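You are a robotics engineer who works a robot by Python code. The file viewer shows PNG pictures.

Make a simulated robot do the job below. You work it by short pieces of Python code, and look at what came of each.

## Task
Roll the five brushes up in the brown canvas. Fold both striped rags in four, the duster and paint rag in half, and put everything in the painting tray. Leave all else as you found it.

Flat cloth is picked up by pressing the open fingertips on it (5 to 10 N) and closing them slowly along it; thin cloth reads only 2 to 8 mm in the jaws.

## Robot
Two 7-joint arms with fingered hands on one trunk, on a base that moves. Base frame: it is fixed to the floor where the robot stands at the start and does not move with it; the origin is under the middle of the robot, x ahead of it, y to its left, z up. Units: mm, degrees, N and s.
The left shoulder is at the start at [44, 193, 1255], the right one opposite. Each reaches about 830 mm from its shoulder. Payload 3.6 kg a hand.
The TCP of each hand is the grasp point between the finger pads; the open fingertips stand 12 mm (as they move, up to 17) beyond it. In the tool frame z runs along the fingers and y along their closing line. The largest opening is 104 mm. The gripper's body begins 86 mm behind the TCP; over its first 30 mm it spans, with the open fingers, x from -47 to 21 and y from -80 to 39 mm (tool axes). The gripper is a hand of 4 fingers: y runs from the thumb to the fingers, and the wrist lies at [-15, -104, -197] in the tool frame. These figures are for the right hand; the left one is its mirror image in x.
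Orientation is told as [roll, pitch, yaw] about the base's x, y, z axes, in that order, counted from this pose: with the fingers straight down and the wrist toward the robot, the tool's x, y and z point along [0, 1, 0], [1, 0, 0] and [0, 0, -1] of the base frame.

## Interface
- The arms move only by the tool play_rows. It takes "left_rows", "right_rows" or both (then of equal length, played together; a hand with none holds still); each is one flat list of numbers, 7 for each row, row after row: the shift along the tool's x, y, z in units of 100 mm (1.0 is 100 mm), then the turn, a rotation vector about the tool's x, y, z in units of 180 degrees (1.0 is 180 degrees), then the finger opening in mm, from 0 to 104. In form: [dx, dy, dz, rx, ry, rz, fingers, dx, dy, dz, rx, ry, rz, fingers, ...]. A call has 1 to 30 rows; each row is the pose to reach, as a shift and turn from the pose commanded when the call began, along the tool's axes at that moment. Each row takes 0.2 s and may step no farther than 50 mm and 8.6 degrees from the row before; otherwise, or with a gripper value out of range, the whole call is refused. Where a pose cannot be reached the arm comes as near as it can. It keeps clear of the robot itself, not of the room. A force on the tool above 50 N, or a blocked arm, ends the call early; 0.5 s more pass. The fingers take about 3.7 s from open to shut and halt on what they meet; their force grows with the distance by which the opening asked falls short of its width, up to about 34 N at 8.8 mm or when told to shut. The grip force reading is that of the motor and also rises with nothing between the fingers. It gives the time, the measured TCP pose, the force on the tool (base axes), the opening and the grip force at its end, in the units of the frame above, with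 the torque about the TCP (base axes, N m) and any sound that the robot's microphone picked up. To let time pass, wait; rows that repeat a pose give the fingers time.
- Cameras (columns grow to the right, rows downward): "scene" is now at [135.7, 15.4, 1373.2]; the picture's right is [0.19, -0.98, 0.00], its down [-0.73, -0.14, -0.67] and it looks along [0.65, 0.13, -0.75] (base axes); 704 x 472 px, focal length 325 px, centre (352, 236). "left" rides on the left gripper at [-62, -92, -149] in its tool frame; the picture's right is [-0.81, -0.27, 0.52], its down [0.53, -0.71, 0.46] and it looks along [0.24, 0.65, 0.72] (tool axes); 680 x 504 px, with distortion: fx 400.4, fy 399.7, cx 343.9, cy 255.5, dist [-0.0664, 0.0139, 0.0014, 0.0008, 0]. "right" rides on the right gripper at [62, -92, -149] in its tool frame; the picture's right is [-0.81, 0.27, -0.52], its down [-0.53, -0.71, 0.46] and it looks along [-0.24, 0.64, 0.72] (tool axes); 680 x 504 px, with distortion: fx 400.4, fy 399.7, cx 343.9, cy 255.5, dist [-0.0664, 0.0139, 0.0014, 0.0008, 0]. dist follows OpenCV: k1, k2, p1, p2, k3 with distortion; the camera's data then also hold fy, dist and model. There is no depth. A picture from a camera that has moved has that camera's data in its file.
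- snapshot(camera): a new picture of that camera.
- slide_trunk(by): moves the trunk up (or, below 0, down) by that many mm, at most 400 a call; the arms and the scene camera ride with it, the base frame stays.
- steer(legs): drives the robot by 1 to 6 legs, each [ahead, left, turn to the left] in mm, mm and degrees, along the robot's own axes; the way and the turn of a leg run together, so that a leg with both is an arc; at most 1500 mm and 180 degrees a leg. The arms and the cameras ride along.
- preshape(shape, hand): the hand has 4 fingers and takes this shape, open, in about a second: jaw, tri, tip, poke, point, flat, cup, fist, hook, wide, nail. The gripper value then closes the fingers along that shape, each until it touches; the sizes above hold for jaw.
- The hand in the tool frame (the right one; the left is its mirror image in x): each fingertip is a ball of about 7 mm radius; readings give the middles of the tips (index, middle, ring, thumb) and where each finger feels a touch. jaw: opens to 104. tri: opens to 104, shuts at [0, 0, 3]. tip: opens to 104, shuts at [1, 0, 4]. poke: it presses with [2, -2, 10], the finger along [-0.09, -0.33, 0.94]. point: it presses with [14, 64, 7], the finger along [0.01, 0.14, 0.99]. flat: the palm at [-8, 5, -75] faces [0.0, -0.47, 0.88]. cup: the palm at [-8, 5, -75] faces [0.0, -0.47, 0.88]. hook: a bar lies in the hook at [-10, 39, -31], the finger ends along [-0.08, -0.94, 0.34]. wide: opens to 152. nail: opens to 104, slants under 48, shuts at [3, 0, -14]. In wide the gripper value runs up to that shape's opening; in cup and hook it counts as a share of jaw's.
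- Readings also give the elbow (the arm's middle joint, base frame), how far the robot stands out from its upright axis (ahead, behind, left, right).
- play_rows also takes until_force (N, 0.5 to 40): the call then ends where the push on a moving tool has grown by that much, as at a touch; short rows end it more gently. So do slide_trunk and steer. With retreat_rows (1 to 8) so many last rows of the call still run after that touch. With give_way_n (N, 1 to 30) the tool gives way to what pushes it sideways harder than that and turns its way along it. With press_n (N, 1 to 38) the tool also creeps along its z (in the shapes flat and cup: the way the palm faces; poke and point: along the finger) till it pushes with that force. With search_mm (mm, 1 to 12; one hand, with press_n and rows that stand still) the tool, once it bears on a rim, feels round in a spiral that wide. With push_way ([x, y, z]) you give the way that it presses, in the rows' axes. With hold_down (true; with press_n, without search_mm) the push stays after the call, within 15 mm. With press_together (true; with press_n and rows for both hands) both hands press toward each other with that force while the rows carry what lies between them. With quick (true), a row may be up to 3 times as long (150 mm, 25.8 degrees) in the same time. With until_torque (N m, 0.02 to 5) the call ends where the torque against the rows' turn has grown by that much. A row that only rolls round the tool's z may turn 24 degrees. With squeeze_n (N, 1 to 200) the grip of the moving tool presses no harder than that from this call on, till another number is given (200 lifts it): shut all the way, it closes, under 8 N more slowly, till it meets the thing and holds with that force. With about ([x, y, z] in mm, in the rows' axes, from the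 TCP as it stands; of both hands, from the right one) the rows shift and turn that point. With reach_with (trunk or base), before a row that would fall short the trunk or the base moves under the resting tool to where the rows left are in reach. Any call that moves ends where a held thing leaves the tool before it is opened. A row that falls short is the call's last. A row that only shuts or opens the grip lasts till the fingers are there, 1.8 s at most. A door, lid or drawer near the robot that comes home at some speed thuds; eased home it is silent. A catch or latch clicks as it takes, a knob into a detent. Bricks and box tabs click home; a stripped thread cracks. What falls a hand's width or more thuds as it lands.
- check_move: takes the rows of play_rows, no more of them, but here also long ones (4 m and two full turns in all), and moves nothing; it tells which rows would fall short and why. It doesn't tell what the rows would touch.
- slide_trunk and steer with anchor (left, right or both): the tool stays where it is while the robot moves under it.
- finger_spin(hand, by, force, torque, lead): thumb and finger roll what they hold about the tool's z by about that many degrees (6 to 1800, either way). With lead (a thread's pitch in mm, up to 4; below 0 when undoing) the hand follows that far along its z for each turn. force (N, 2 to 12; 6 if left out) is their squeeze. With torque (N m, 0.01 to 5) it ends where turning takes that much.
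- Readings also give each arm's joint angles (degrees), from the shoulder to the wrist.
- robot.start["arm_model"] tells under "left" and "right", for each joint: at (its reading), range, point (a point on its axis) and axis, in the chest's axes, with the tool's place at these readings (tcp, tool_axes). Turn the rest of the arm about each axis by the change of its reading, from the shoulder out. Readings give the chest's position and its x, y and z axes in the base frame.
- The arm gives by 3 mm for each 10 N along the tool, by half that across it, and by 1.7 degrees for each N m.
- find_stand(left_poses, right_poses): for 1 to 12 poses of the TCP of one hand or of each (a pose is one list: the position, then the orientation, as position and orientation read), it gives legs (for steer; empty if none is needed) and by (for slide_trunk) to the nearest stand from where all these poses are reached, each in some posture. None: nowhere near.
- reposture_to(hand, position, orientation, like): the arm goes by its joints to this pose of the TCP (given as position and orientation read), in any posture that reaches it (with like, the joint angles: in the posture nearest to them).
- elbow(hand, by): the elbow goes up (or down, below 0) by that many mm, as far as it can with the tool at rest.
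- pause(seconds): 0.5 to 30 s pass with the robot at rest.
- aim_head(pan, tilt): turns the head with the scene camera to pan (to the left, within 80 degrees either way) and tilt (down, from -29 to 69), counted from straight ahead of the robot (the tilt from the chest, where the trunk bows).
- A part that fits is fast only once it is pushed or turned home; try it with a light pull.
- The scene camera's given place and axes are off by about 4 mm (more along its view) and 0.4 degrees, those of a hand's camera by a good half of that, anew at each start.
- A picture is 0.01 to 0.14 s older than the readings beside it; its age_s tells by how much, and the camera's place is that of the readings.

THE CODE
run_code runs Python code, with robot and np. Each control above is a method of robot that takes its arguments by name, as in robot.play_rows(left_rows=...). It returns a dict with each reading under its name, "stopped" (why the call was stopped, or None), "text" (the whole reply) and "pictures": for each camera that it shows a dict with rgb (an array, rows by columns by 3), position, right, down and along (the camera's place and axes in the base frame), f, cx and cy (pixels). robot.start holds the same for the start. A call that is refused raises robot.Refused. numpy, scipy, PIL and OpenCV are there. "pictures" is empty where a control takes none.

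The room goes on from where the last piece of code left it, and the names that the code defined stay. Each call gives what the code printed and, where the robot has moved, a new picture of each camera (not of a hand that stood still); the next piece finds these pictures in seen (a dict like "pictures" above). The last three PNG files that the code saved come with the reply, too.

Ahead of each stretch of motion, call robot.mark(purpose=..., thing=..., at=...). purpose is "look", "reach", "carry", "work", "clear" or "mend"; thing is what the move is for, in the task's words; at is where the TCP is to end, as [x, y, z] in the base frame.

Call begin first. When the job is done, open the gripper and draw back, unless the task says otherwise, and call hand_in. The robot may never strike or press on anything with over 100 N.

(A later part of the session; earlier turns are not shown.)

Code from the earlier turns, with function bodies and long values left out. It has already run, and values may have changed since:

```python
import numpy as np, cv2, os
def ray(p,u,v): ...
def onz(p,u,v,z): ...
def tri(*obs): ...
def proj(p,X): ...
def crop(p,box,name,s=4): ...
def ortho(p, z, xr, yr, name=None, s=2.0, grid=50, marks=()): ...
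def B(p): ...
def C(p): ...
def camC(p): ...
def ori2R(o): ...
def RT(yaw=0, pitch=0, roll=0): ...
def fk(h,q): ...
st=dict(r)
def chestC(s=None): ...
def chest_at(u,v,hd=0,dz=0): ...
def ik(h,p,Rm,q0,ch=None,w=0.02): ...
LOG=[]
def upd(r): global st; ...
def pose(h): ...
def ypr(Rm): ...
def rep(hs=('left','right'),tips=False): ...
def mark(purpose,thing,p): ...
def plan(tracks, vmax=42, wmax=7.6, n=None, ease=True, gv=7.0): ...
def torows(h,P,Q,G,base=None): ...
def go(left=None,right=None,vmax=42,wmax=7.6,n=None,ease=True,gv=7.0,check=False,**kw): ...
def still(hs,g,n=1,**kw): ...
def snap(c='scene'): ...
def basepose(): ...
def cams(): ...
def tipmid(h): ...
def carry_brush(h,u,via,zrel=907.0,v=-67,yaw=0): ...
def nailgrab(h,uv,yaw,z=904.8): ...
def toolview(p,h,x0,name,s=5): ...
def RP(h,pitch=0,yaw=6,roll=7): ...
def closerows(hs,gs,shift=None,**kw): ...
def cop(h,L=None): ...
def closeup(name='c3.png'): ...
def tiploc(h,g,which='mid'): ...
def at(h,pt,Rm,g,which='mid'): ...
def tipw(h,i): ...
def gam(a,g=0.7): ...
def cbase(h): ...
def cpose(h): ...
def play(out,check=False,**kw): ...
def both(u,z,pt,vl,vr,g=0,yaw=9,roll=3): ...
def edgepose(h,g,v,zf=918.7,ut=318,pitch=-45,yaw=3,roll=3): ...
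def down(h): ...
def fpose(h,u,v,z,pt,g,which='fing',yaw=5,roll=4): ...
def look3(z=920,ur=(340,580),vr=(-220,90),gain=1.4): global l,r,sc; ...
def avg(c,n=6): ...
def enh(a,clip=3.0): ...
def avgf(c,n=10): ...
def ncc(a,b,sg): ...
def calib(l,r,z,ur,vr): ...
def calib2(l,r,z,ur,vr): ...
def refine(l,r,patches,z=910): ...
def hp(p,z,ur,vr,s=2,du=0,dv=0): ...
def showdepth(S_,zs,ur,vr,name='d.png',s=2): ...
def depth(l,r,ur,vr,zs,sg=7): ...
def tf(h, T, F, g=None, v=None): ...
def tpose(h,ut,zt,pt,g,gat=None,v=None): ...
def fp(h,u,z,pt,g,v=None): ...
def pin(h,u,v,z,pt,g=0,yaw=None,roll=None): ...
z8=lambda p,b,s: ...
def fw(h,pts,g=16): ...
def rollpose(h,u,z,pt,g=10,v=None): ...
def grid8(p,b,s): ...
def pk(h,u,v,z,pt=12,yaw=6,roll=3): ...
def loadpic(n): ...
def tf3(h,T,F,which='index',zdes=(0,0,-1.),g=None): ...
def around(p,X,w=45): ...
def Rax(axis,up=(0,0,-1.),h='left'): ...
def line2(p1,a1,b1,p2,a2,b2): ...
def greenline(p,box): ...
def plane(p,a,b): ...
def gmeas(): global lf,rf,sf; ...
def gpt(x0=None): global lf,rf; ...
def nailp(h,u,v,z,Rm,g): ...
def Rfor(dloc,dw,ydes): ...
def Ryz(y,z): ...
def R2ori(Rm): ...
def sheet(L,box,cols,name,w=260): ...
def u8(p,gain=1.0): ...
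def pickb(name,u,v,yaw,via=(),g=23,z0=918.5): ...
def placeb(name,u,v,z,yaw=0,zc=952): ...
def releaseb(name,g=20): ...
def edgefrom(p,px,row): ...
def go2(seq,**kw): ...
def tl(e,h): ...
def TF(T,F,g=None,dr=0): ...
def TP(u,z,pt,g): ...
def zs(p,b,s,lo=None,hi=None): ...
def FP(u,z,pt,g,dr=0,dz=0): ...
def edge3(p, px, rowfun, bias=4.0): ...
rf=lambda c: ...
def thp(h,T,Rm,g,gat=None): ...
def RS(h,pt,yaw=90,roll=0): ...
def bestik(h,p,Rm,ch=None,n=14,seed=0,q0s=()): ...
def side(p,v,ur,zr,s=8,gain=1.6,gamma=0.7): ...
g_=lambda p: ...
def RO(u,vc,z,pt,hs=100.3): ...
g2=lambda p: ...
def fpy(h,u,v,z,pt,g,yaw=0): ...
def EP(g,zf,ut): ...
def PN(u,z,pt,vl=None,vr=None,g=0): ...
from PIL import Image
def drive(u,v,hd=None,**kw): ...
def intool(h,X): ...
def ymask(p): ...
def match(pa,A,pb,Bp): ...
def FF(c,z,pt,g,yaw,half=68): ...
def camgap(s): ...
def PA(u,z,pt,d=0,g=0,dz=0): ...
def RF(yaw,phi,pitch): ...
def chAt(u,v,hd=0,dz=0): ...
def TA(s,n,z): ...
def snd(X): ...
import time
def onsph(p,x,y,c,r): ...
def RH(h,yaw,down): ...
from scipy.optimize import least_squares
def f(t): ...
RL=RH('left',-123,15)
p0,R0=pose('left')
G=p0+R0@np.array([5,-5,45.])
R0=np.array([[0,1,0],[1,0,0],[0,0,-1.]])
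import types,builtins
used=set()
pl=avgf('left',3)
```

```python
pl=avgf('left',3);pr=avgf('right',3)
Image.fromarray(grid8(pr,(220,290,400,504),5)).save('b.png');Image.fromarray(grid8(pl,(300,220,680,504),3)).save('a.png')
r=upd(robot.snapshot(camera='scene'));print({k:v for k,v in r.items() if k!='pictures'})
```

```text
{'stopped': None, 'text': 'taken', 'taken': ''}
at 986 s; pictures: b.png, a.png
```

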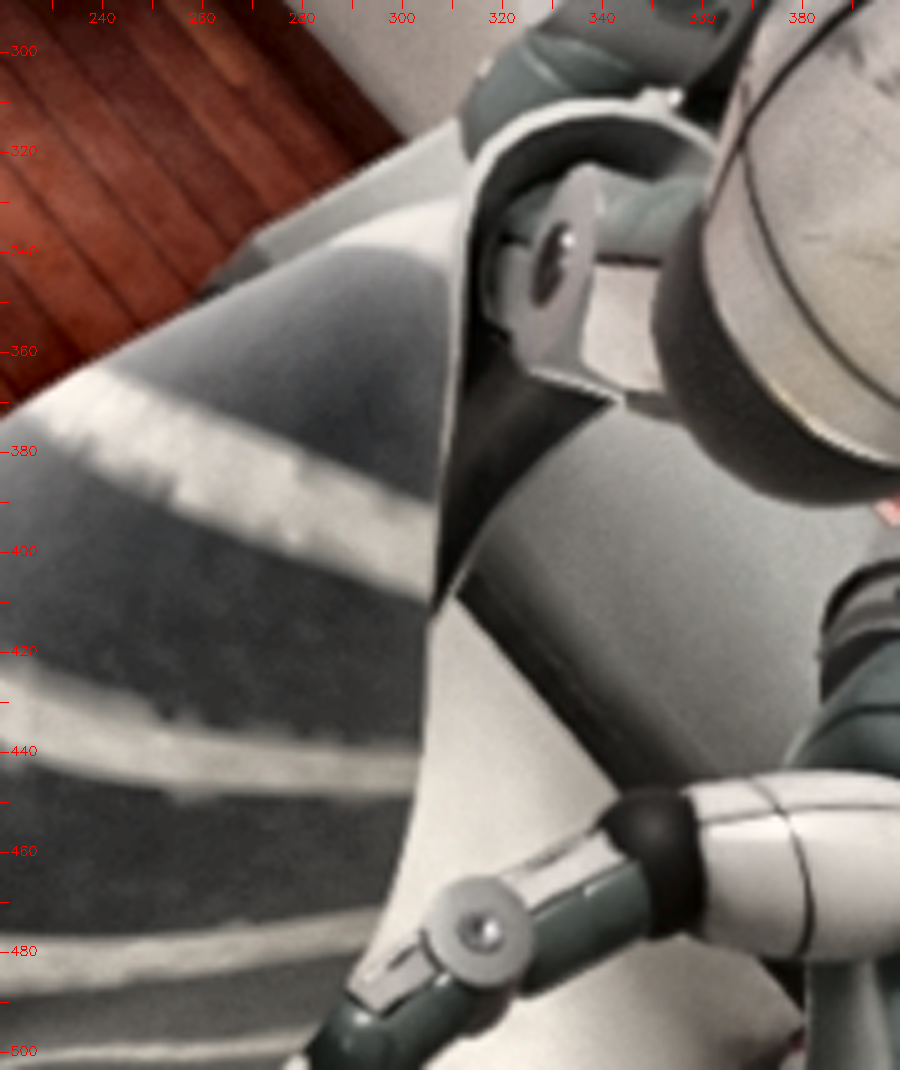

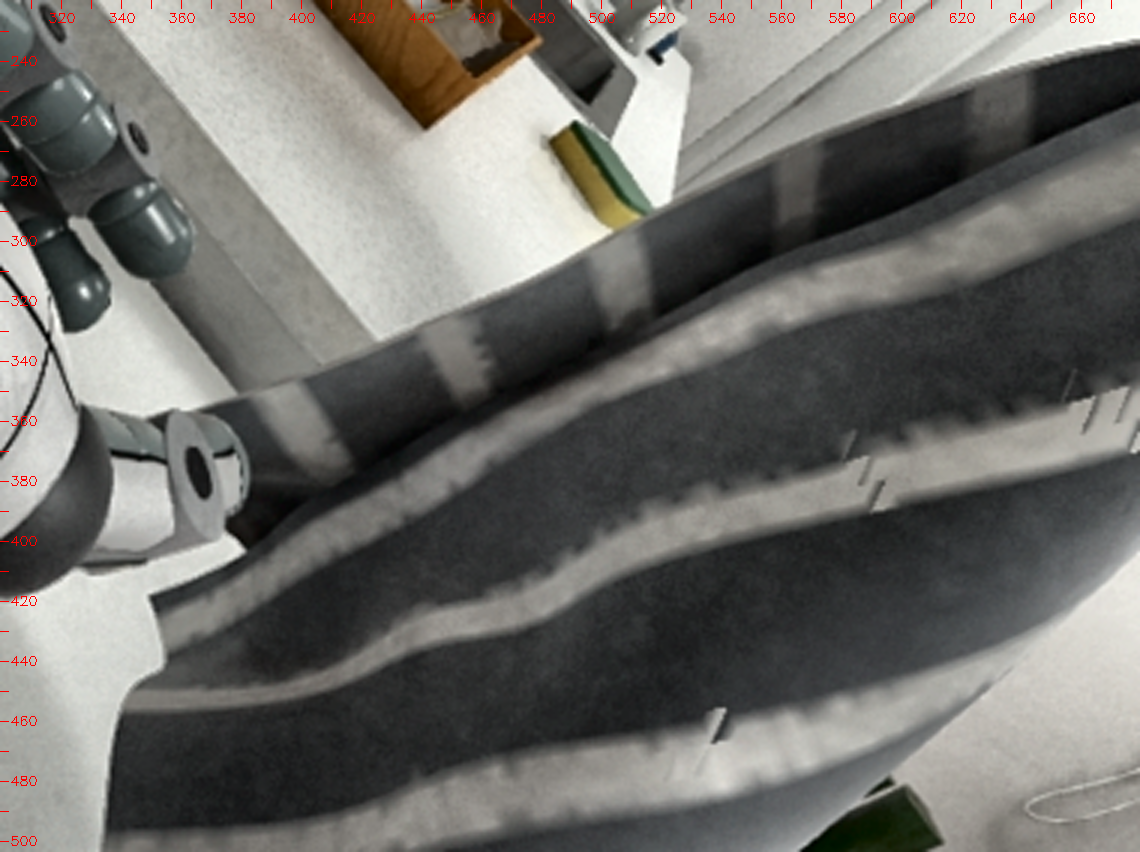

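```python
E=[tri((pr,303,444),(pl,634,245)),tri((pr,295,475),(pl,566,270))];print(E)
pts=[(634,245),(566,270),(504,301),(448.5,325),(392,349)];rays=[ray(pl,*x) for x in pts]
def f(t):
    X=np.array([o+d*k for (o,d),k in zip(rays,t)])
    return np.r_[(X[:2]-np.array([e[0] for e in E])).ravel()/3,(np.linalg.norm(np.diff(X,axis=0),axis=1)-30.9)/0.7,(np.diff(X,2,axis=0)).ravel()/4]
s=least_squares(f,[230]*5);X=np.array([o+d*k for (o,d),k in zip(rays,s.x)]);print(X.round(1),s.x.round());print([intool('left',x) for x in X])
```

```text
[(array([ 478.2,  386.9, 1144.7]), [0.3, 0.3]), (array([ 487.9,  393.9, 1117.1]), [0.6, 0.6])]
[[ 477.6  385.1 1144.8]
 [ 487.1  392.4 1117. ]
 [ 492.6  396.1 1087.1]
 [ 499.1  397.8 1058.3]
 [ 507.   405.9 1028.7]] [213. 205. 205. 210. 215.]
[array([-125.8,  -14.5,   40. ]), array([-96.1, -10.5,  36.3]), array([-65.6,  -7.9,  38.1]), array([-36.5,  -3.3,  40.7]), array([-5.1, -1. , 37.6])]
at 986 s; pictures: none, as the robot has not moved
```

```python
pq,Rq=pose('left');Gq=pq+Rq@np.array([9,1,55.])
mark('reach','striped rag',Gq)
go(left=[(pq+Rq@np.array([5,1,25.]),RL,24),(Gq,RL,24)],right=[(None,None,0),(None,None,0)],vmax=13,squeeze_n=14)
pl=snap('left');Image.fromarray(grid8(pl,(270,220,520,470),4)).save('a.png');rep(tips=True)
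```

```text
t 987.8 stopped: None
  left [ 501.9  393.4 1010.8] ypr [-32.8   0.3 -75. ] w 23.4 gf 0.1 F [2.  1.  0.5] q [50, 27, -55, 67, 130, -54, -11] elb [ 264.  735. 1110.]
    tips [[-6.3, 18.7, 4.2], [10.8, 19.0, 4.3], [28.8, 20.9, -0.2], [0.4, -19.8, 3.2]] -> [[514.5, 378.5, 1015.7], [517.1, 382.0, 999.2], [523.5, 388.6, 982.9], [483.6, 401.7, 1009.7]] {}
  right [ 452.6  400.  1194.7] ypr [119.9 -20.3   0.2] w 2.1 gf 6.2 F [0.2 0.4 0.3] q [83, 30, -60, 81, 128, -89, -66] elb [ 335.   92. 1255.]
    tips [[6.5, 7.3, 4.1], [-10.9, 6.8, 3.4], [-27.8, 2.7, 0.7], [-0.9, -5.1, 2.2]] -> [[442.9, 403.9, 1193.4], [458.3, 412.0, 1193.8], [475.3, 416.3, 1194.9], [455.4, 397.0, 1190.9]] {}
  extra {"left joints allow a turn about the tool's z of": [40.0, -120.0], "right joints allow a turn about the tool's z of": [260.0, -100.0]}
at 988 s; pictures: scene, left, a.png
```

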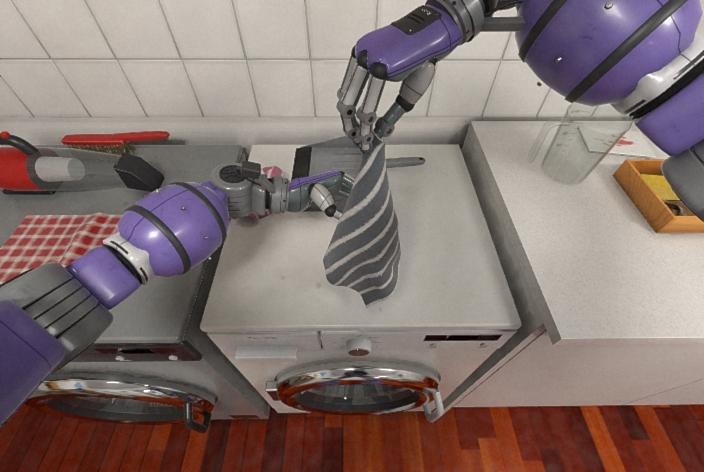

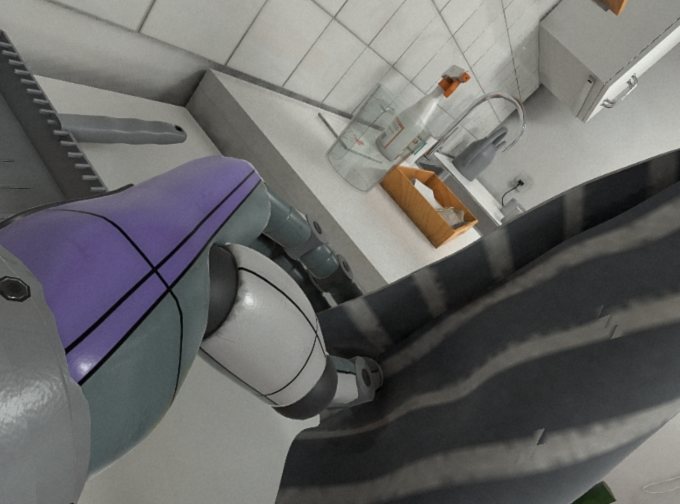

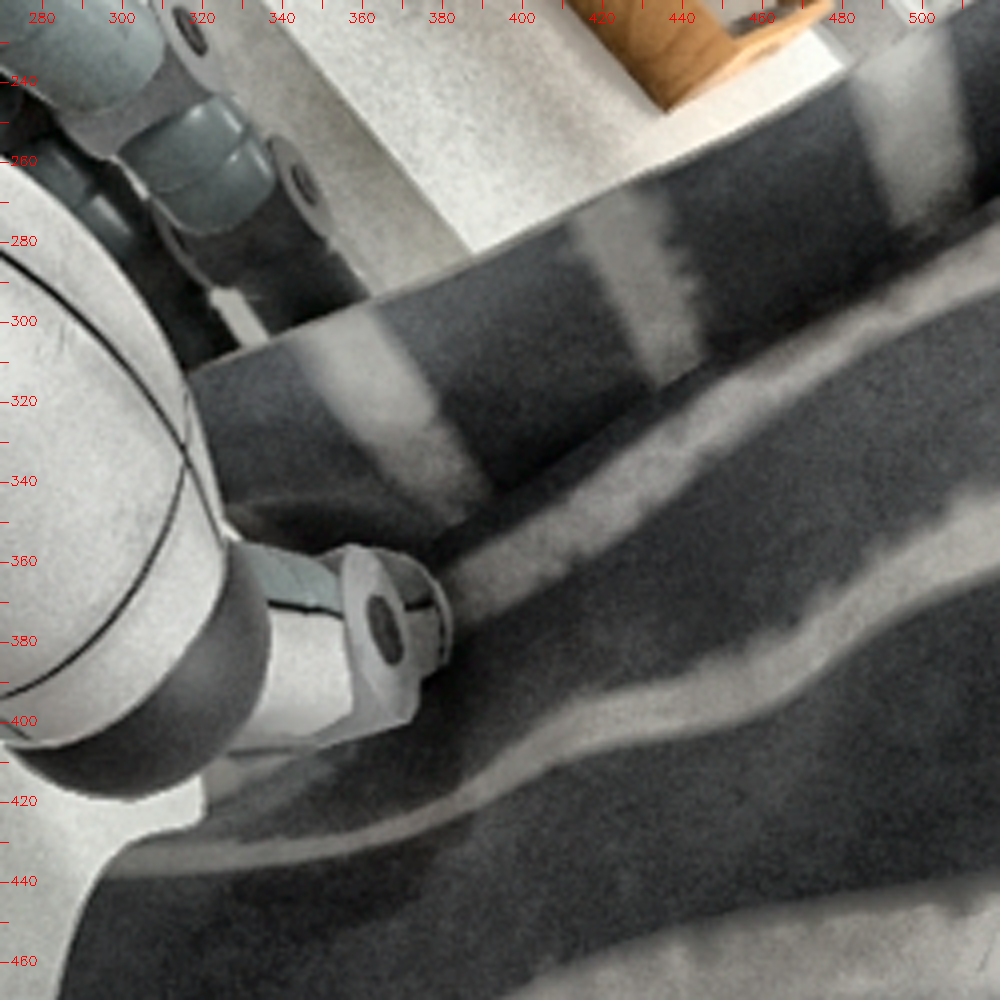

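```python
still('left',0,5,squeeze_n=16);rep(tips=True)
pl=snap('left');Image.fromarray(grid8(pl,(270,220,520,470),4)).save('a.png')
```

```text
t 993.5 stopped: None
  left [ 501.8  393.4 1010.8] ypr [-32.8   0.2 -75. ] w 0.0 gf 16.0 F [1.9 1.2 0.5] q [50, 27, -55, 67, 130, -54, -11] elb [ 264.  735. 1109.]
    tips [[-10.2, 0.8, 4.1], [9.7, 0.4, 3.5], [28.1, 0.0, 0.2], [-1.4, -5.8, 4.4]] -> [[498.9, 387.4, 1019.6], [501.6, 392.4, 1000.5], [505.5, 399.4, 983.6], [494.4, 392.6, 1011.0]] {}
  right [ 452.6  400.  1194.6] ypr [119.9 -20.3   0.2] w 2.1 gf 6.9 F [-0.   0.3  0.2] q [83, 30, -60, 81, 128, -89, -66] elb [ 335.   92. 1255.]
    tips [[6.5, 7.3, 4.1], [-10.9, 6.8, 3.4], [-27.8, 2.7, 0.7], [-0.9, -5.1, 2.2]] -> [[442.8, 404.0, 1193.3], [458.2, 412.0, 1193.7], [475.2, 416.3, 1194.8], [455.3, 397.0, 1190.8]] {}
  extra {'left_mean force': [1.56, 1.67, 0.42], 'right_mean force': [0.1, 0.3, 0.25], "left joints allow a turn about the tool's z of": [40.0, -120.0]}
at 994 s; pictures: scene, left, a.png
```

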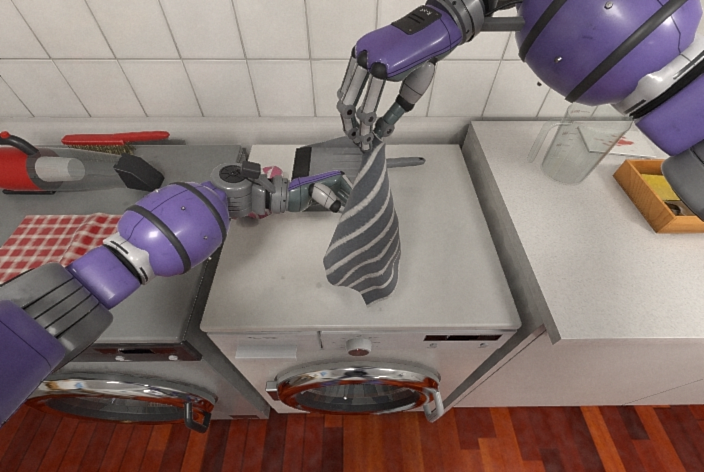

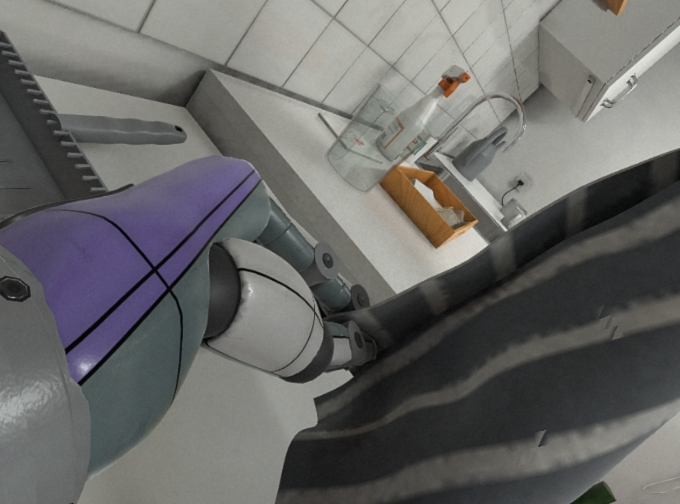

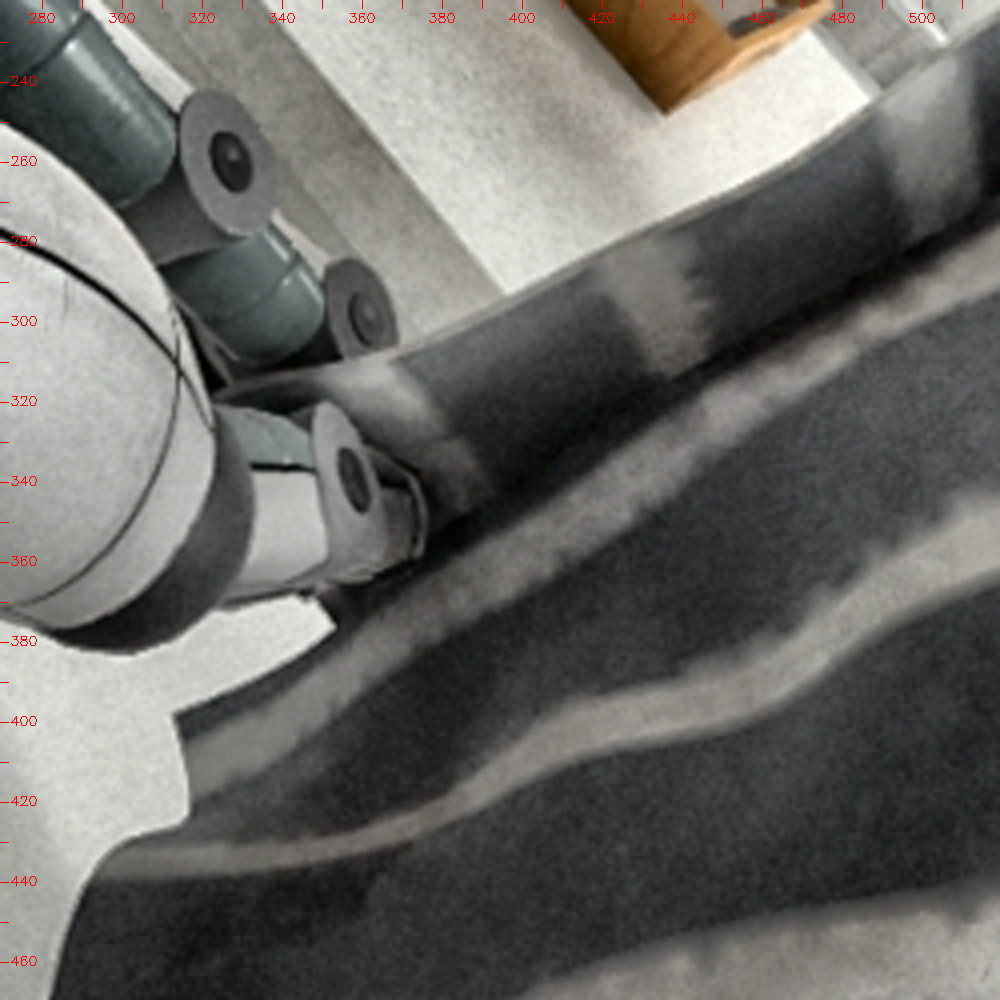

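```python
q=np.array(st['right_joint angles'],float)
for yaw,pt,P in[(80,-25,(490,405,1230)),(40,-32,(540,415,1280)),(10,-38,(570,420,1315)),(-8,-40,(580,425,1330))]:
    r=ik('right',np.array(P,float),RT(yaw,pt,0),q);q=r[0];print(yaw,r)
q=np.array(st['left_joint angles'],float)
for Rm,P in[(RH('left',-120,15),(535,445,1025)),(RF(-80,-45,-85),(500,520,1050)),(RF(-40,-20,-100),(470,480,1085)),(RT(0,-118,0),(495,410,1112)),(RT(10,-125,0),(550,390,1150))]:
    r=ik('left',np.array(P,float),Rm,q);q=r[0];print(r,(np.array(P)+Rm@np.array([15,-104,-197.])).round())
print(ypr(RF(-90,-90,-90)),ypr(RH('left',-90,0)))
```

```text
80 (array([ 82.,  44., -58., 103., 111., -56., -29.]), 0.0, array([ 293.,   27., 1259.]))
40 (array([ 76.,  37., -47., 118.,  52., -64.,  31.]), 0.0, array([ 308.,   57., 1232.]))
10 (array([ 82.,  23., -54., 118.,  18., -91.,  56.]), 0.0, array([ 348.,  129., 1248.]))
-8 (array([  88.,   12.,  -60.,  110.,    6., -107.,   63.]), 0.0, array([ 366.,  186., 1274.]))
(array([ 53.,  29., -52.,  61., 133., -60., -13.]), 0.0, array([ 271.,  746., 1124.])) [ 542.  665. 1061.]
(array([ 16.,  22., -10.,  80., 143., -57., -62.]), 0.0, array([ 129.,  726., 1027.])) [415. 713. 978.]
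(array([  -2.,  -16.,    7.,   96.,  141.,  -56., -117.]), 0.0, array([  33.,  531., 1009.])) [314. 568. 951.]
(array([   9.,  -21.,    3.,   78.,  150.,  -74., -170.]), 49.3, array([  91.,  502., 1019.])) [370. 425. 928.]
(array([  20.,  -21.,    6.,   73.,  145.,  -73., -170.]), 88.6, array([ 149.,  504., 1031.])) [447. 387. 952.]
[  0.  -0. -90.] [  0.   0. -90.]
at 994 s; pictures: none, as the robot has not moved
```

```python
for P in[(550,390,1150),(550,480,1150),(520,540,1150)]:
  for yaw,pt in[(10,-125),(-15,-125)]:
    o=bestik('left',np.array(P,float),RT(yaw,pt,0),n=10)
    print(P,yaw,pt,o[:3])
```

```text
(550, 390, 1150) 10 -125 [(18.0, [43, -5, -58, 45, -137, -97, 129], [247.0, 561.0, 1066.0]), (17.0, [41, -6, -52, 45, 37, 96, -49], [239.0, 555.0, 1062.0]), (13.0, [48, -3, -72, 45, -124, -102, 125], [264.0, 571.0, 1079.0])]
(550, 390, 1150) -15 -125 [(24.0, [41, 1, -54, 51, 35, 90, -24], [242.0, 594.0, 1058.0]), (19.0, [48, 4, -71, 51, -128, -96, 150], [265.0, 609.0, 1076.0]), (17.0, [34, -6, -32, 51, 13, 86, -14], [215.0, 562.0, 1045.0])]
(550, 480, 1150) 10 -125 [(24.0, [36, 8, -50, 61, 40, 91, -46], [223.0, 633.0, 1045.0]), (19.0, [27, -4, -22, 61, 13, 84, -31], [187.0, 578.0, 1027.0]), (18.0, [42, 12, -64, 61, -127, -97, 129], [245.0, 651.0, 1062.0])]
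(550, 480, 1150) -15 -125 [(30.0, [31, 7, -35, 62, 23, 84, -11], [203.0, 636.0, 1034.0]), (27.0, [29, 4, -29, 62, 17, 82, -8], [197.0, 623.0, 1030.0]), (26.0, [38, 14, -52, 62, 39, 89, -20], [226.0, 665.0, 1052.0])]
(520, 540, 1150) 10 -125 [(30.0, [24, 13, -36, 74, 31, 85, -39], [168.0, 666.0, 1022.0]), (28.0, [20, 5, -21, 74, 17, 81, -30], [149.0, 627.0, 1011.0]), (27.0, [28, 17, -45, 74, 40, 88, -44], [183.0, 686.0, 1033.0])]
(520, 540, 1150) -15 -125 [(35.0, [22, 13, -26, 74, 20, 80, -6], [159.0, 671.0, 1020.0]), (31.0, [20, 8, -18, 74, 11, 79, 0], [151.0, 647.0, 1013.0]), (30.0, [27, 20, -40, 74, 33, 85, -14], [178.0, 704.0, 1036.0])]
at 994 s; pictures: none, as the robot has not moved
```

```python
mark('mend','striped rag',[535,455,1030])
pq,Rq=pose('left')
go(left=[(pq,Rq,16),(pq-14*Rq[:,2],Rq,24),(pq-62*Rq[:,2],Rq,28)],vmax=16,gv=6)
mark('mend','striped rag',[575,460,1328])
Lw=[([540,530,1035],RH('left',-112,14),28),([525,570,1040],RH('left',-100,10),28),([510,585,1045],RH('left',-90,6),28),([505,585,1050],RH('left',-85,4),28)]
Rw=[([470,402,1215],RT(98,-23,0),0),([505,412,1255],RT(65,-28,0),0),([548,438,1300],RT(32,-34,0),0),([575,460,1328],RT(8,-38,0),0)]
r=go(left=Lw,right=Rw,vmax=20,wmax=5.5,check=True)
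if 'every row' in r['text']:
    go(left=Lw,right=Rw,vmax=20,wmax=5.5);rep(tips=True)
    time.sleep(2.5)
```

```text
23 rows; every row is in reach
left fingertips at the last pose, as now bent (base frame): [[325.0, 715.0, 1055.0], [324.0, 716.0, 1038.0], [322.0, 721.0, 1022.0], [284.0, 701.0, 1050.0]]
right fingertips at the last pose, as now bent (base frame): [[412.0, 622.0, 1329.0], [420.0, 607.0, 1329.0], [422.0, 589.0, 1329.0], [406.0, 611.0, 1323.0]]
t 1002.4 stopped: None
  left [ 506.1  585.8 1049.8] ypr [  4.6   0.  -86.2] w 29.4 gf 0.0 F [2.9 0.9 0. ] q [14, 47, -20, 95, 140, -32, -8] elb [ 107.  836. 1096.]
    tips [[-6.7, 21.5, 3.8], [11.0, 20.7, 3.9], [28.5, 20.9, 0.0], [-0.2, -22.1, 1.9]] -> [[527.8, 583.3, 1056.2], [526.9, 584.3, 1038.6], [526.7, 589.3, 1021.4], [484.2, 582.1, 1049.9]] {}
  right [ 574.1  460.1 1328.5] ypr [  8.1 -38.3  -0.1] w 0.3 gf 9.4 F [ 0.2  0.2 -0.1] q [99, 21, -71, 112, 25, -90, 72] elb [ 359.  142. 1328.]
    tips [[5.6, 6.5, 4.7], [-12.0, 6.2, 2.5], [-27.9, 0.7, 1.4], [-0.9, -5.1, 2.2]] -> [[581.2, 466.8, 1328.8], [582.1, 449.2, 1330.4], [579.4, 432.7, 1327.9], [571.6, 458.9, 1323.6]] {}
  extra {"left joints allow a turn about the tool's z of": [90.0, -160.0], "right joints allow a turn about the tool's z of": [110.0, -220.0]}
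at 1003 s; pictures: scene, right, left
```

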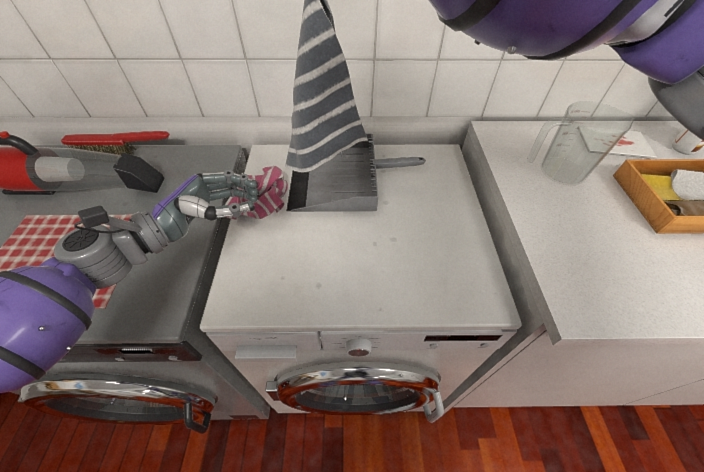

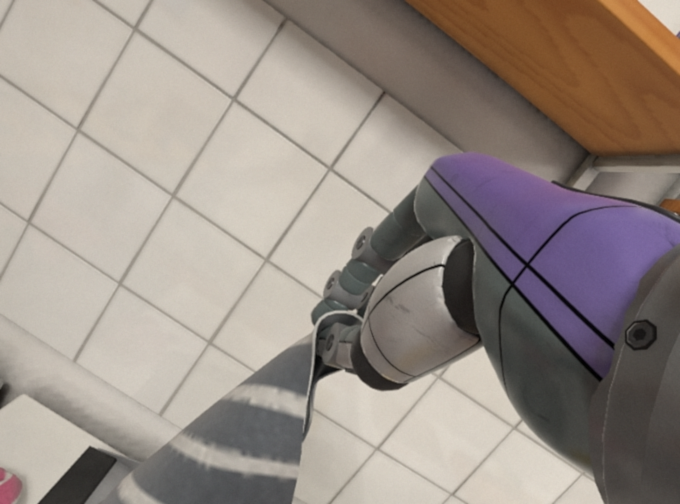

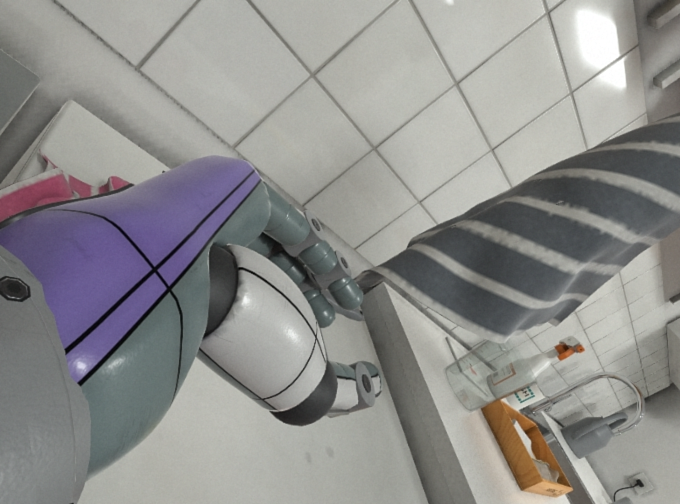

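```python
time.sleep(2.5)
ps=avgf('scene',3);pl=avgf('left',3);pr=avgf('right',3)
Image.fromarray(grid8(ps,(270,0,400,190),6)).save('a.png')
Image.fromarray(grid8(pl,(350,130,680,370),4)).save('b.png')
for u in(900,930):
    o,d=ray(pr,500,88);print((o+d*(u-o[0])/d[0]).round())
print(onz(pr,680,95,1480),onz(pr,590,0,1480),pr['position'])
```

```text
[ 900.  411. 1576.]
[ 930.  406. 1588.]
[ 546.86603729  418.87352016 1480.        ] [ 540.78925175  466.85103629 1480.        ] [ 402.02657944  497.62758106 1388.3       ]
at 1004 s; pictures: a.png, b.png
```

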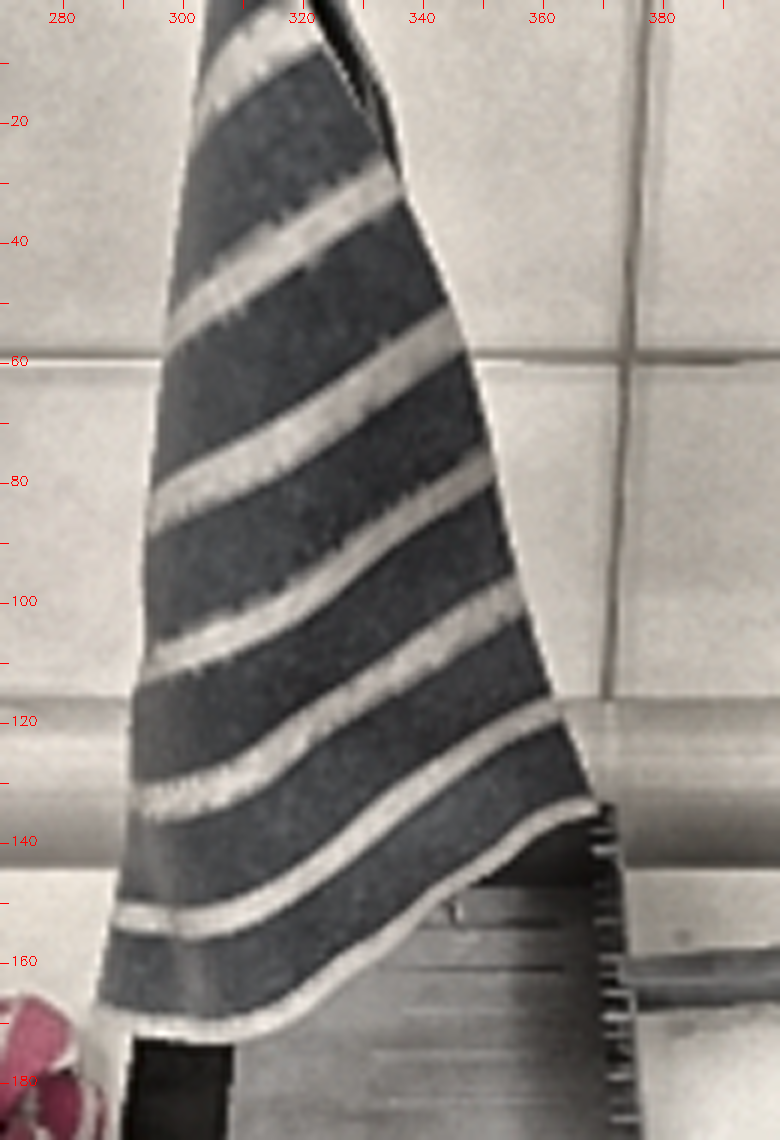

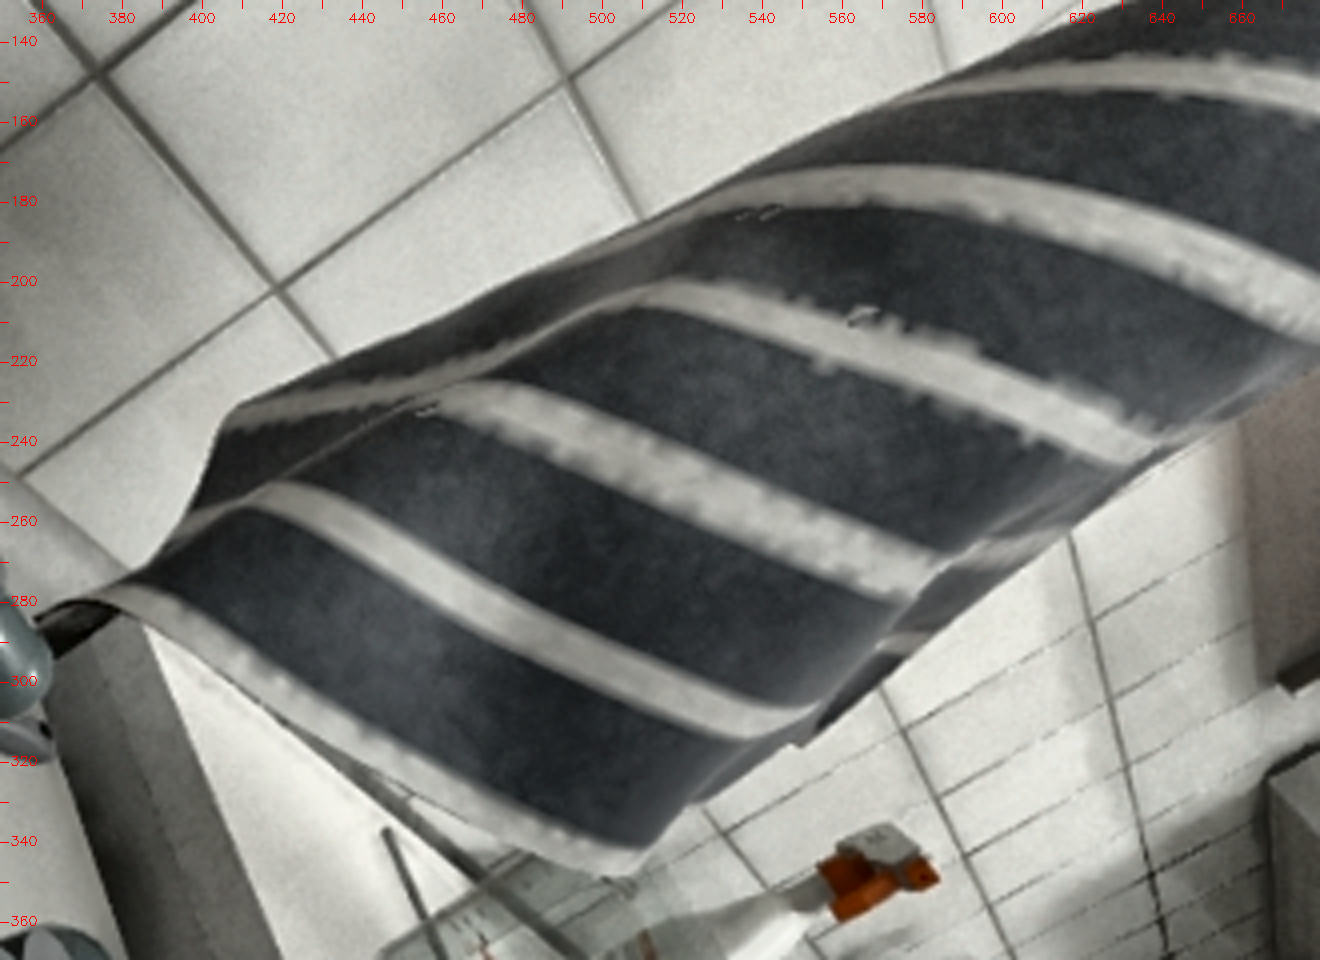

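```python
print(tri((ps,369.5,134.5),(pl,545,317)),tri((ps,362,118),(pl,577,294)),tri((ps,356,99),(pl,612,267)))
Mo=match(ps,[(360,137),(350,144),(340,152),(330,160),(320,168),(310,172)],pl,[(545,317),(530,328),(520,335),(512,345),(505,349),(480,340),(450,325)])
def jpath(h,q1,n=10):
    cp,cR=chestC();q0=np.array(st[h+'_joint angles'],float)
    for k in np.linspace(0,1,n+1):
        q=q0+k*(np.array(q1)-q0);t,Rr,pts=fk(h,q);T_=cR@t+cp;Rw_=cR@Rr;s=1 if h=='right' else -1
        print(round(k,1),'tcp',T_.round(),'wrist',(T_+Rw_@np.array([-15*s,-104,-197.])).round(),'cam',(T_+Rw_@np.array([62*s,-92,-149.])).round(),'elb',(pts@cR.T+cp)[3].round())
o=bestik('left',np.array([515,425,1112.]),RT(12,-120,0),n=10,q0s=[[35,5,-45,60,40,88,-45]]);print(o[:5])
```

```text
(array([ 556. ,  393. , 1128.2]), [3.1, 3.1]) (array([ 553.4,  404.9, 1157.5]), [3.1, 3.1]) (array([ 552.9,  413.9, 1187.4]), [2.4, 2.4])
(360, 137) [545. 317.] [ 549.4  407.4 1128.1] [3.3, 3.3]
(350, 144) [545. 317.] [ 540.2  423.2 1125.6] [0.5, 0.5]
(340, 152) [536. 323.] [ 532.   438.3 1117.8] [0.0, 0.0]
(330, 160) [525. 331.] [ 524.1  453.4 1109.2] [0.0, 0.0]
(320, 168) [516. 340.] [ 515.1  468.5 1101.6] [0.1, 0.1]
(310, 172) [513. 344.] [ 507.5  483.  1100.3] [0.0, 0.0]
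len 91.98632785364055
[(23.0, [30, 0, -49, 59, 35, 92, -52], [191.0, 590.0, 1027.0]), (22.0, [31, 1, -53, 59, 39, 93, -53], [197.0, 596.0, 1030.0]), (15.0, [23, -8, -30, 59, 16, 87, -41], [161.0, 553.0, 1020.0]), (14.0, [22, -9, -28, 59, 14, 86, -40], [160.0, 551.0, 1020.0]), (13.0, [41, 6, -75, 59, -121, -102, 119], [237.0, 619.0, 1053.0])]
at 1004 s; pictures: none, as the robot has not moved
```

```python
Ppre=np.array([508,405,1112.]);Rpre=RT(18,-118,0)
o=bestik('left',Ppre,Rpre,n=0,q0s=[[32,2,-54,59,40,93,-56]]);print(o)
o2=bestik('left',np.array([545,416.5,1143]),RT(20,-128,0),n=0,q0s=[o[0][1]]);print(o2)
jpath('left',o[0][1])
```

```text
[(20.0, [31, -3, -54, 57, 40, 94, -61], [194.0, 573.0, 1031.0])]
[(12.0, [42, -6, -53, 40, 38, 103, -56], [246.0, 555.0, 1067.0])]
0.0 tcp [ 506.  586. 1051.] wrist [ 387.  774. 1048.] cam [ 403.  723. 1122.] elb [ 107.  836. 1096.]
0.1 tcp [544. 586. 996.] wrist [ 392.  748. 1019.] cam [ 414.  686. 1083.] elb [ 116.  814. 1077.]
0.2 tcp [575. 588. 952.] wrist [396. 717. 993.] cam [ 425.  647. 1045.] elb [ 125.  791. 1062.]
0.3 tcp [598. 589. 923.] wrist [400. 681. 970.] cam [ 434.  606. 1009.] elb [ 135.  767. 1048.]
0.4 tcp [615. 585. 911.] wrist [403. 643. 951.] cam [443. 565. 978.] elb [ 144.  741. 1038.]
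0.5 tcp [625. 573. 917.] wrist [404. 601. 937.] cam [450. 524. 953.] elb [ 154.  714. 1030.]
0.6 tcp [627. 553. 939.] wrist [404. 558. 926.] cam [455. 483. 936.] elb [ 164.  687. 1025.]
0.7 tcp [618. 523. 975.] wrist [402. 514. 921.] cam [458. 442. 928.] elb [ 173.  659. 1022.]
0.8 tcp [ 597.  486. 1020.] wrist [398. 469. 919.] cam [458. 401. 930.] elb [ 182.  630. 1023.]
0.9 tcp [ 560.  445. 1067.] wrist [393. 424. 921.] cam [454. 360. 941.] elb [ 189.  601. 1026.]
1.0 tcp [ 509.  404. 1111.] wrist [385. 381. 927.] cam [444. 319. 959.] elb [ 196.  573. 1031.]
at 1004 s; pictures: none, as the robot has not moved
```

```python
def track(h,W,**kw):
    out=plan({h:W},**kw)[h];q=np.array(st[h+'_joint angles'],float)
    for P_,Q_ in zip(out[0],out[1]):
        q,e,el=ik(h,P_,Q_,q);s=1 if h=='right' else -1
        print(P_.round(),q.astype(int).tolist(),e,'wrist',(P_+Q_@np.array([-15*s,-104,-197.])).round(),'elb',el)
for pt1 in(-40,-55,-65):
    W=[([505,555,1030],RT(-32,pt1,-12),30),([498,480,1062],RT(-8,-88,0),30),(Ppre,Rpre,30)]
    print(pt1);r=go(left=W,vmax=25,check=True)
W=[([505,555,1030],RT(-32,-45,-12),30),([498,480,1062],RT(-8,-88,0),30),(Ppre,Rpre,30)];track('left',W,vmax=25)
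```

```text
-40
25 rows; every row is in reach
left fingertips at the last pose, as now bent (base frame): [[359.0, 531.0, 1132.0], [349.0, 545.0, 1132.0], [337.0, 557.0, 1130.0], [371.0, 547.0, 1093.0]]
-55
24 rows; left hand would fall short: row 17, 18, 19, 20, 21, 22, 23, 24 (row 17: the arm would meet the robot's body; short by 15.0 mm and 7.0 degrees; another posture of the arm reaches the last pose; with reach_with the robot looks for a place from which the rows are in reach)
left fingertips at the last pose, as now bent (base frame): [[359.0, 531.0, 1132.0], [349.0, 545.0, 1132.0], [337.0, 557.0, 1130.0], [371.0, 547.0, 1093.0]]
-65
24 rows; left hand would fall short: row 17, 18, 19, 20, 21, 22, 23, 24 (row 17: the arm would meet the robot's body; short by 18.0 mm and 7.0 degrees; another posture of the arm reaches the last pose; with reach_with the robot looks for a place from which the rows are in reach)
left fingertips at the last pose, as now bent (base frame): [[359.0, 531.0, 1132.0], [349.0, 545.0, 1132.0], [337.0, 557.0, 1130.0], [371.0, 547.0, 1093.0]]
[ 506.  586. 1047.] [14, 47, -19, 95, 139, -32, -10] 0.0 wrist [ 387.  774. 1049.] elb [ 107.  835. 1095.]
[ 506.  585. 1044.] [13, 47, -19, 95, 136, -31, -14] 0.0 wrist [ 387.  774. 1051.] elb [ 107.  835. 1094.]
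[ 506.  584. 1040.] [13, 47, -18, 96, 133, -31, -19] 0.0 wrist [ 386.  772. 1055.] elb [ 106.  834. 1094.]
[ 506.  582. 1037.] [13, 47, -18, 97, 130, -30, -23] 0.0 wrist [ 385.  768. 1060.] elb [ 105.  834. 1093.]
[ 506.  580. 1034.] [13, 47, -18, 99, 127, -28, -27] 0.0 wrist [ 383.  764. 1064.] elb [ 103.  835. 1094.]
[ 506.  577. 1033.] [12, 47, -18, 101, 124, -26, -31] 0.0 wrist [ 381.  758. 1069.] elb [ 102.  836. 1094.]
[ 506.  573. 1032.] [12, 48, -18, 103, 121, -24, -35] 0.0 wrist [ 377.  751. 1074.] elb [ 101.  837. 1096.]
[ 506.  570. 1031.] [12, 48, -19, 105, 117, -22, -38] 0.0 wrist [ 374.  744. 1079.] elb [ 101.  839. 1098.]
[ 505.  566. 1030.] [12, 49, -20, 107, 113, -19, -41] 0.0 wrist [ 370.  735. 1083.] elb [ 100.  841. 1100.]
[ 505.  561. 1030.] [12, 50, -22, 109, 109, -16, -43] 0.0 wrist [ 365.  726. 1087.] elb [ 101.  844. 1103.]
[ 505.  557. 1030.] [13, 51, -25, 111, 103, -13, -44] 0.0 wrist [ 360.  716. 1090.] elb [ 103.  849. 1109.]
[ 505.  552. 1030.] [11, 50, -25, 113, 99, -7, -47] 0.0 wrist [ 348.  703. 1080.] elb [  94.  842. 1100.]
[ 504.  545. 1032.] [4, 40, -18, 114, 99, -6, -58] 0.0 wrist [ 332.  684. 1062.] elb [  70.  808. 1065.]
[ 503.  536. 1035.] [-1, 26, -10, 114, 103, -11, -75] 0.0 wrist [ 318.  661. 1044.] elb [  41.  744. 1026.]
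[ 502.  526. 1040.] [-5, 11, -3, 113, 108, -18, -93] 0.0 wrist [ 308.  636. 1027.] elb [  21.  668. 1004.]
[ 500.  515. 1045.] [-6, -3, 2, 112, 113, -26, -110] 0.0 wrist [ 301.  609. 1010.] elb [  11.  596. 1000.]
[ 499.  503. 1050.] [-6, -15, 6, 109, 119, -34, -125] 0.0 wrist [297. 580. 994.] elb [  11.  536. 1010.]
[ 498.  491. 1056.] [-6, -21, 7, 105, 128, -39, -141] 0.0 wrist [298. 551. 979.] elb [  14.  504. 1019.]
[ 498.  479. 1062.] [-6, -21, 3, 99, 144, -43, -160] 0.0 wrist [302. 521. 964.] elb [  18.  502. 1019.]
[ 499.  467. 1069.] [-4, -21, 1, 95, 150, -49, -170] 8.2 wrist [310. 494. 952.] elb [  28.  501. 1018.]
[ 500.  454. 1078.] [-1, -21, 2, 92, 149, -54, -170] 30.3 wrist [322. 466. 943.] elb [  40.  502. 1017.]
[ 502.  440. 1087.] [1, -21, 3, 90, 148, -58, -170] 52.7 wrist [338. 440. 936.] elb [  53.  502. 1017.]
[ 504.  425. 1097.] [4, -21, 4, 88, 147, -62, -170] 75.2 wrist [356. 413. 931.] elb [  67.  503. 1017.]
[ 507.  412. 1107.] [6, -21, 4, 86, 146, -65, -170] 94.6 wrist [374. 392. 928.] elb [  78.  503. 1017.]
[ 508.  405. 1112.] [7, -21, 4, 85, 145, -67, -170] 104.8 wrist [384. 381. 928.] elb [  84.  503. 1018.]
at 1004 s; pictures: scene
```

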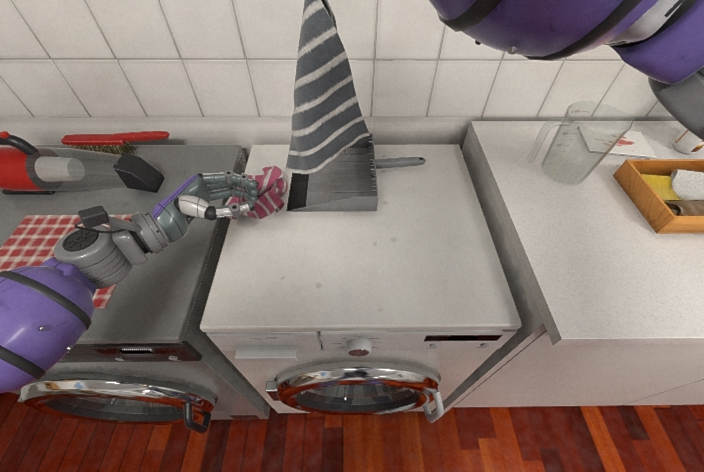

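```python
mark('reach','striped rag',Ppre)
W=[([495,555,1022],RT(-32,-38,-12),30),([468,480,1052],RT(-8,-88,0),30),([485,425,1095],RT(10,-110,0),30),(Ppre,Rpre,30)]
r=go(left=W,vmax=25,check=True)
if 'every row' in r['text']:
    go(left=W,vmax=25);rep(tips=True)
    ps=avgf('scene',3);pl=avgf('left',3)
    Image.fromarray(grid8(pl,(270,150,620,450),3)).save('a.png');Image.fromarray(grid8(ps,(280,80,420,220),7)).save('b.png')
```

```text
25 rows; every row is in reach
left fingertips at the last pose, as now bent (base frame): [[359.0, 531.0, 1132.0], [349.0, 545.0, 1132.0], [337.0, 557.0, 1130.0], [371.0, 547.0, 1093.0]]
t 1010.3 stopped: None
  left [ 507.9  404.6 1111.7] ypr [-161.5  -61.9  179.7] w 28.7 gf 0.0 F [ 3.6  2.3 -0.7] q [35, 0, -64, 57, 49, 98, -66] elb [ 213.  585. 1039.]
    tips [[-6.4, 22.9, 3.9], [11.6, 22.0, 4.2], [27.4, 21.9, -0.1], [0.9, -21.7, 3.1]] -> [[502.9, 396.2, 1133.7], [497.9, 413.5, 1133.1], [489.4, 427.4, 1131.0], [519.9, 409.6, 1094.0]] {}
  right [ 574.1  460.2 1328.1] ypr [  8.3 -38.3  -0.2] w 0.3 gf 8.9 F [ 0.3 -0.2  0.1] q [99, 21, -71, 112, 25, -90, 72] elb [ 359.  142. 1327.]
    tips [[5.6, 6.5, 4.7], [-12.0, 6.2, 2.5], [-27.9, 0.7, 1.4], [-0.9, -5.1, 2.2]] -> [[581.2, 466.9, 1328.4], [582.2, 449.3, 1330.0], [579.5, 432.8, 1327.5], [571.6, 459.0, 1323.2]] {}
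  extra {"left joints allow a turn about the tool's z of": [90.0, -40.0]}
at 1010 s; pictures: scene, left, a.png, b.png
```

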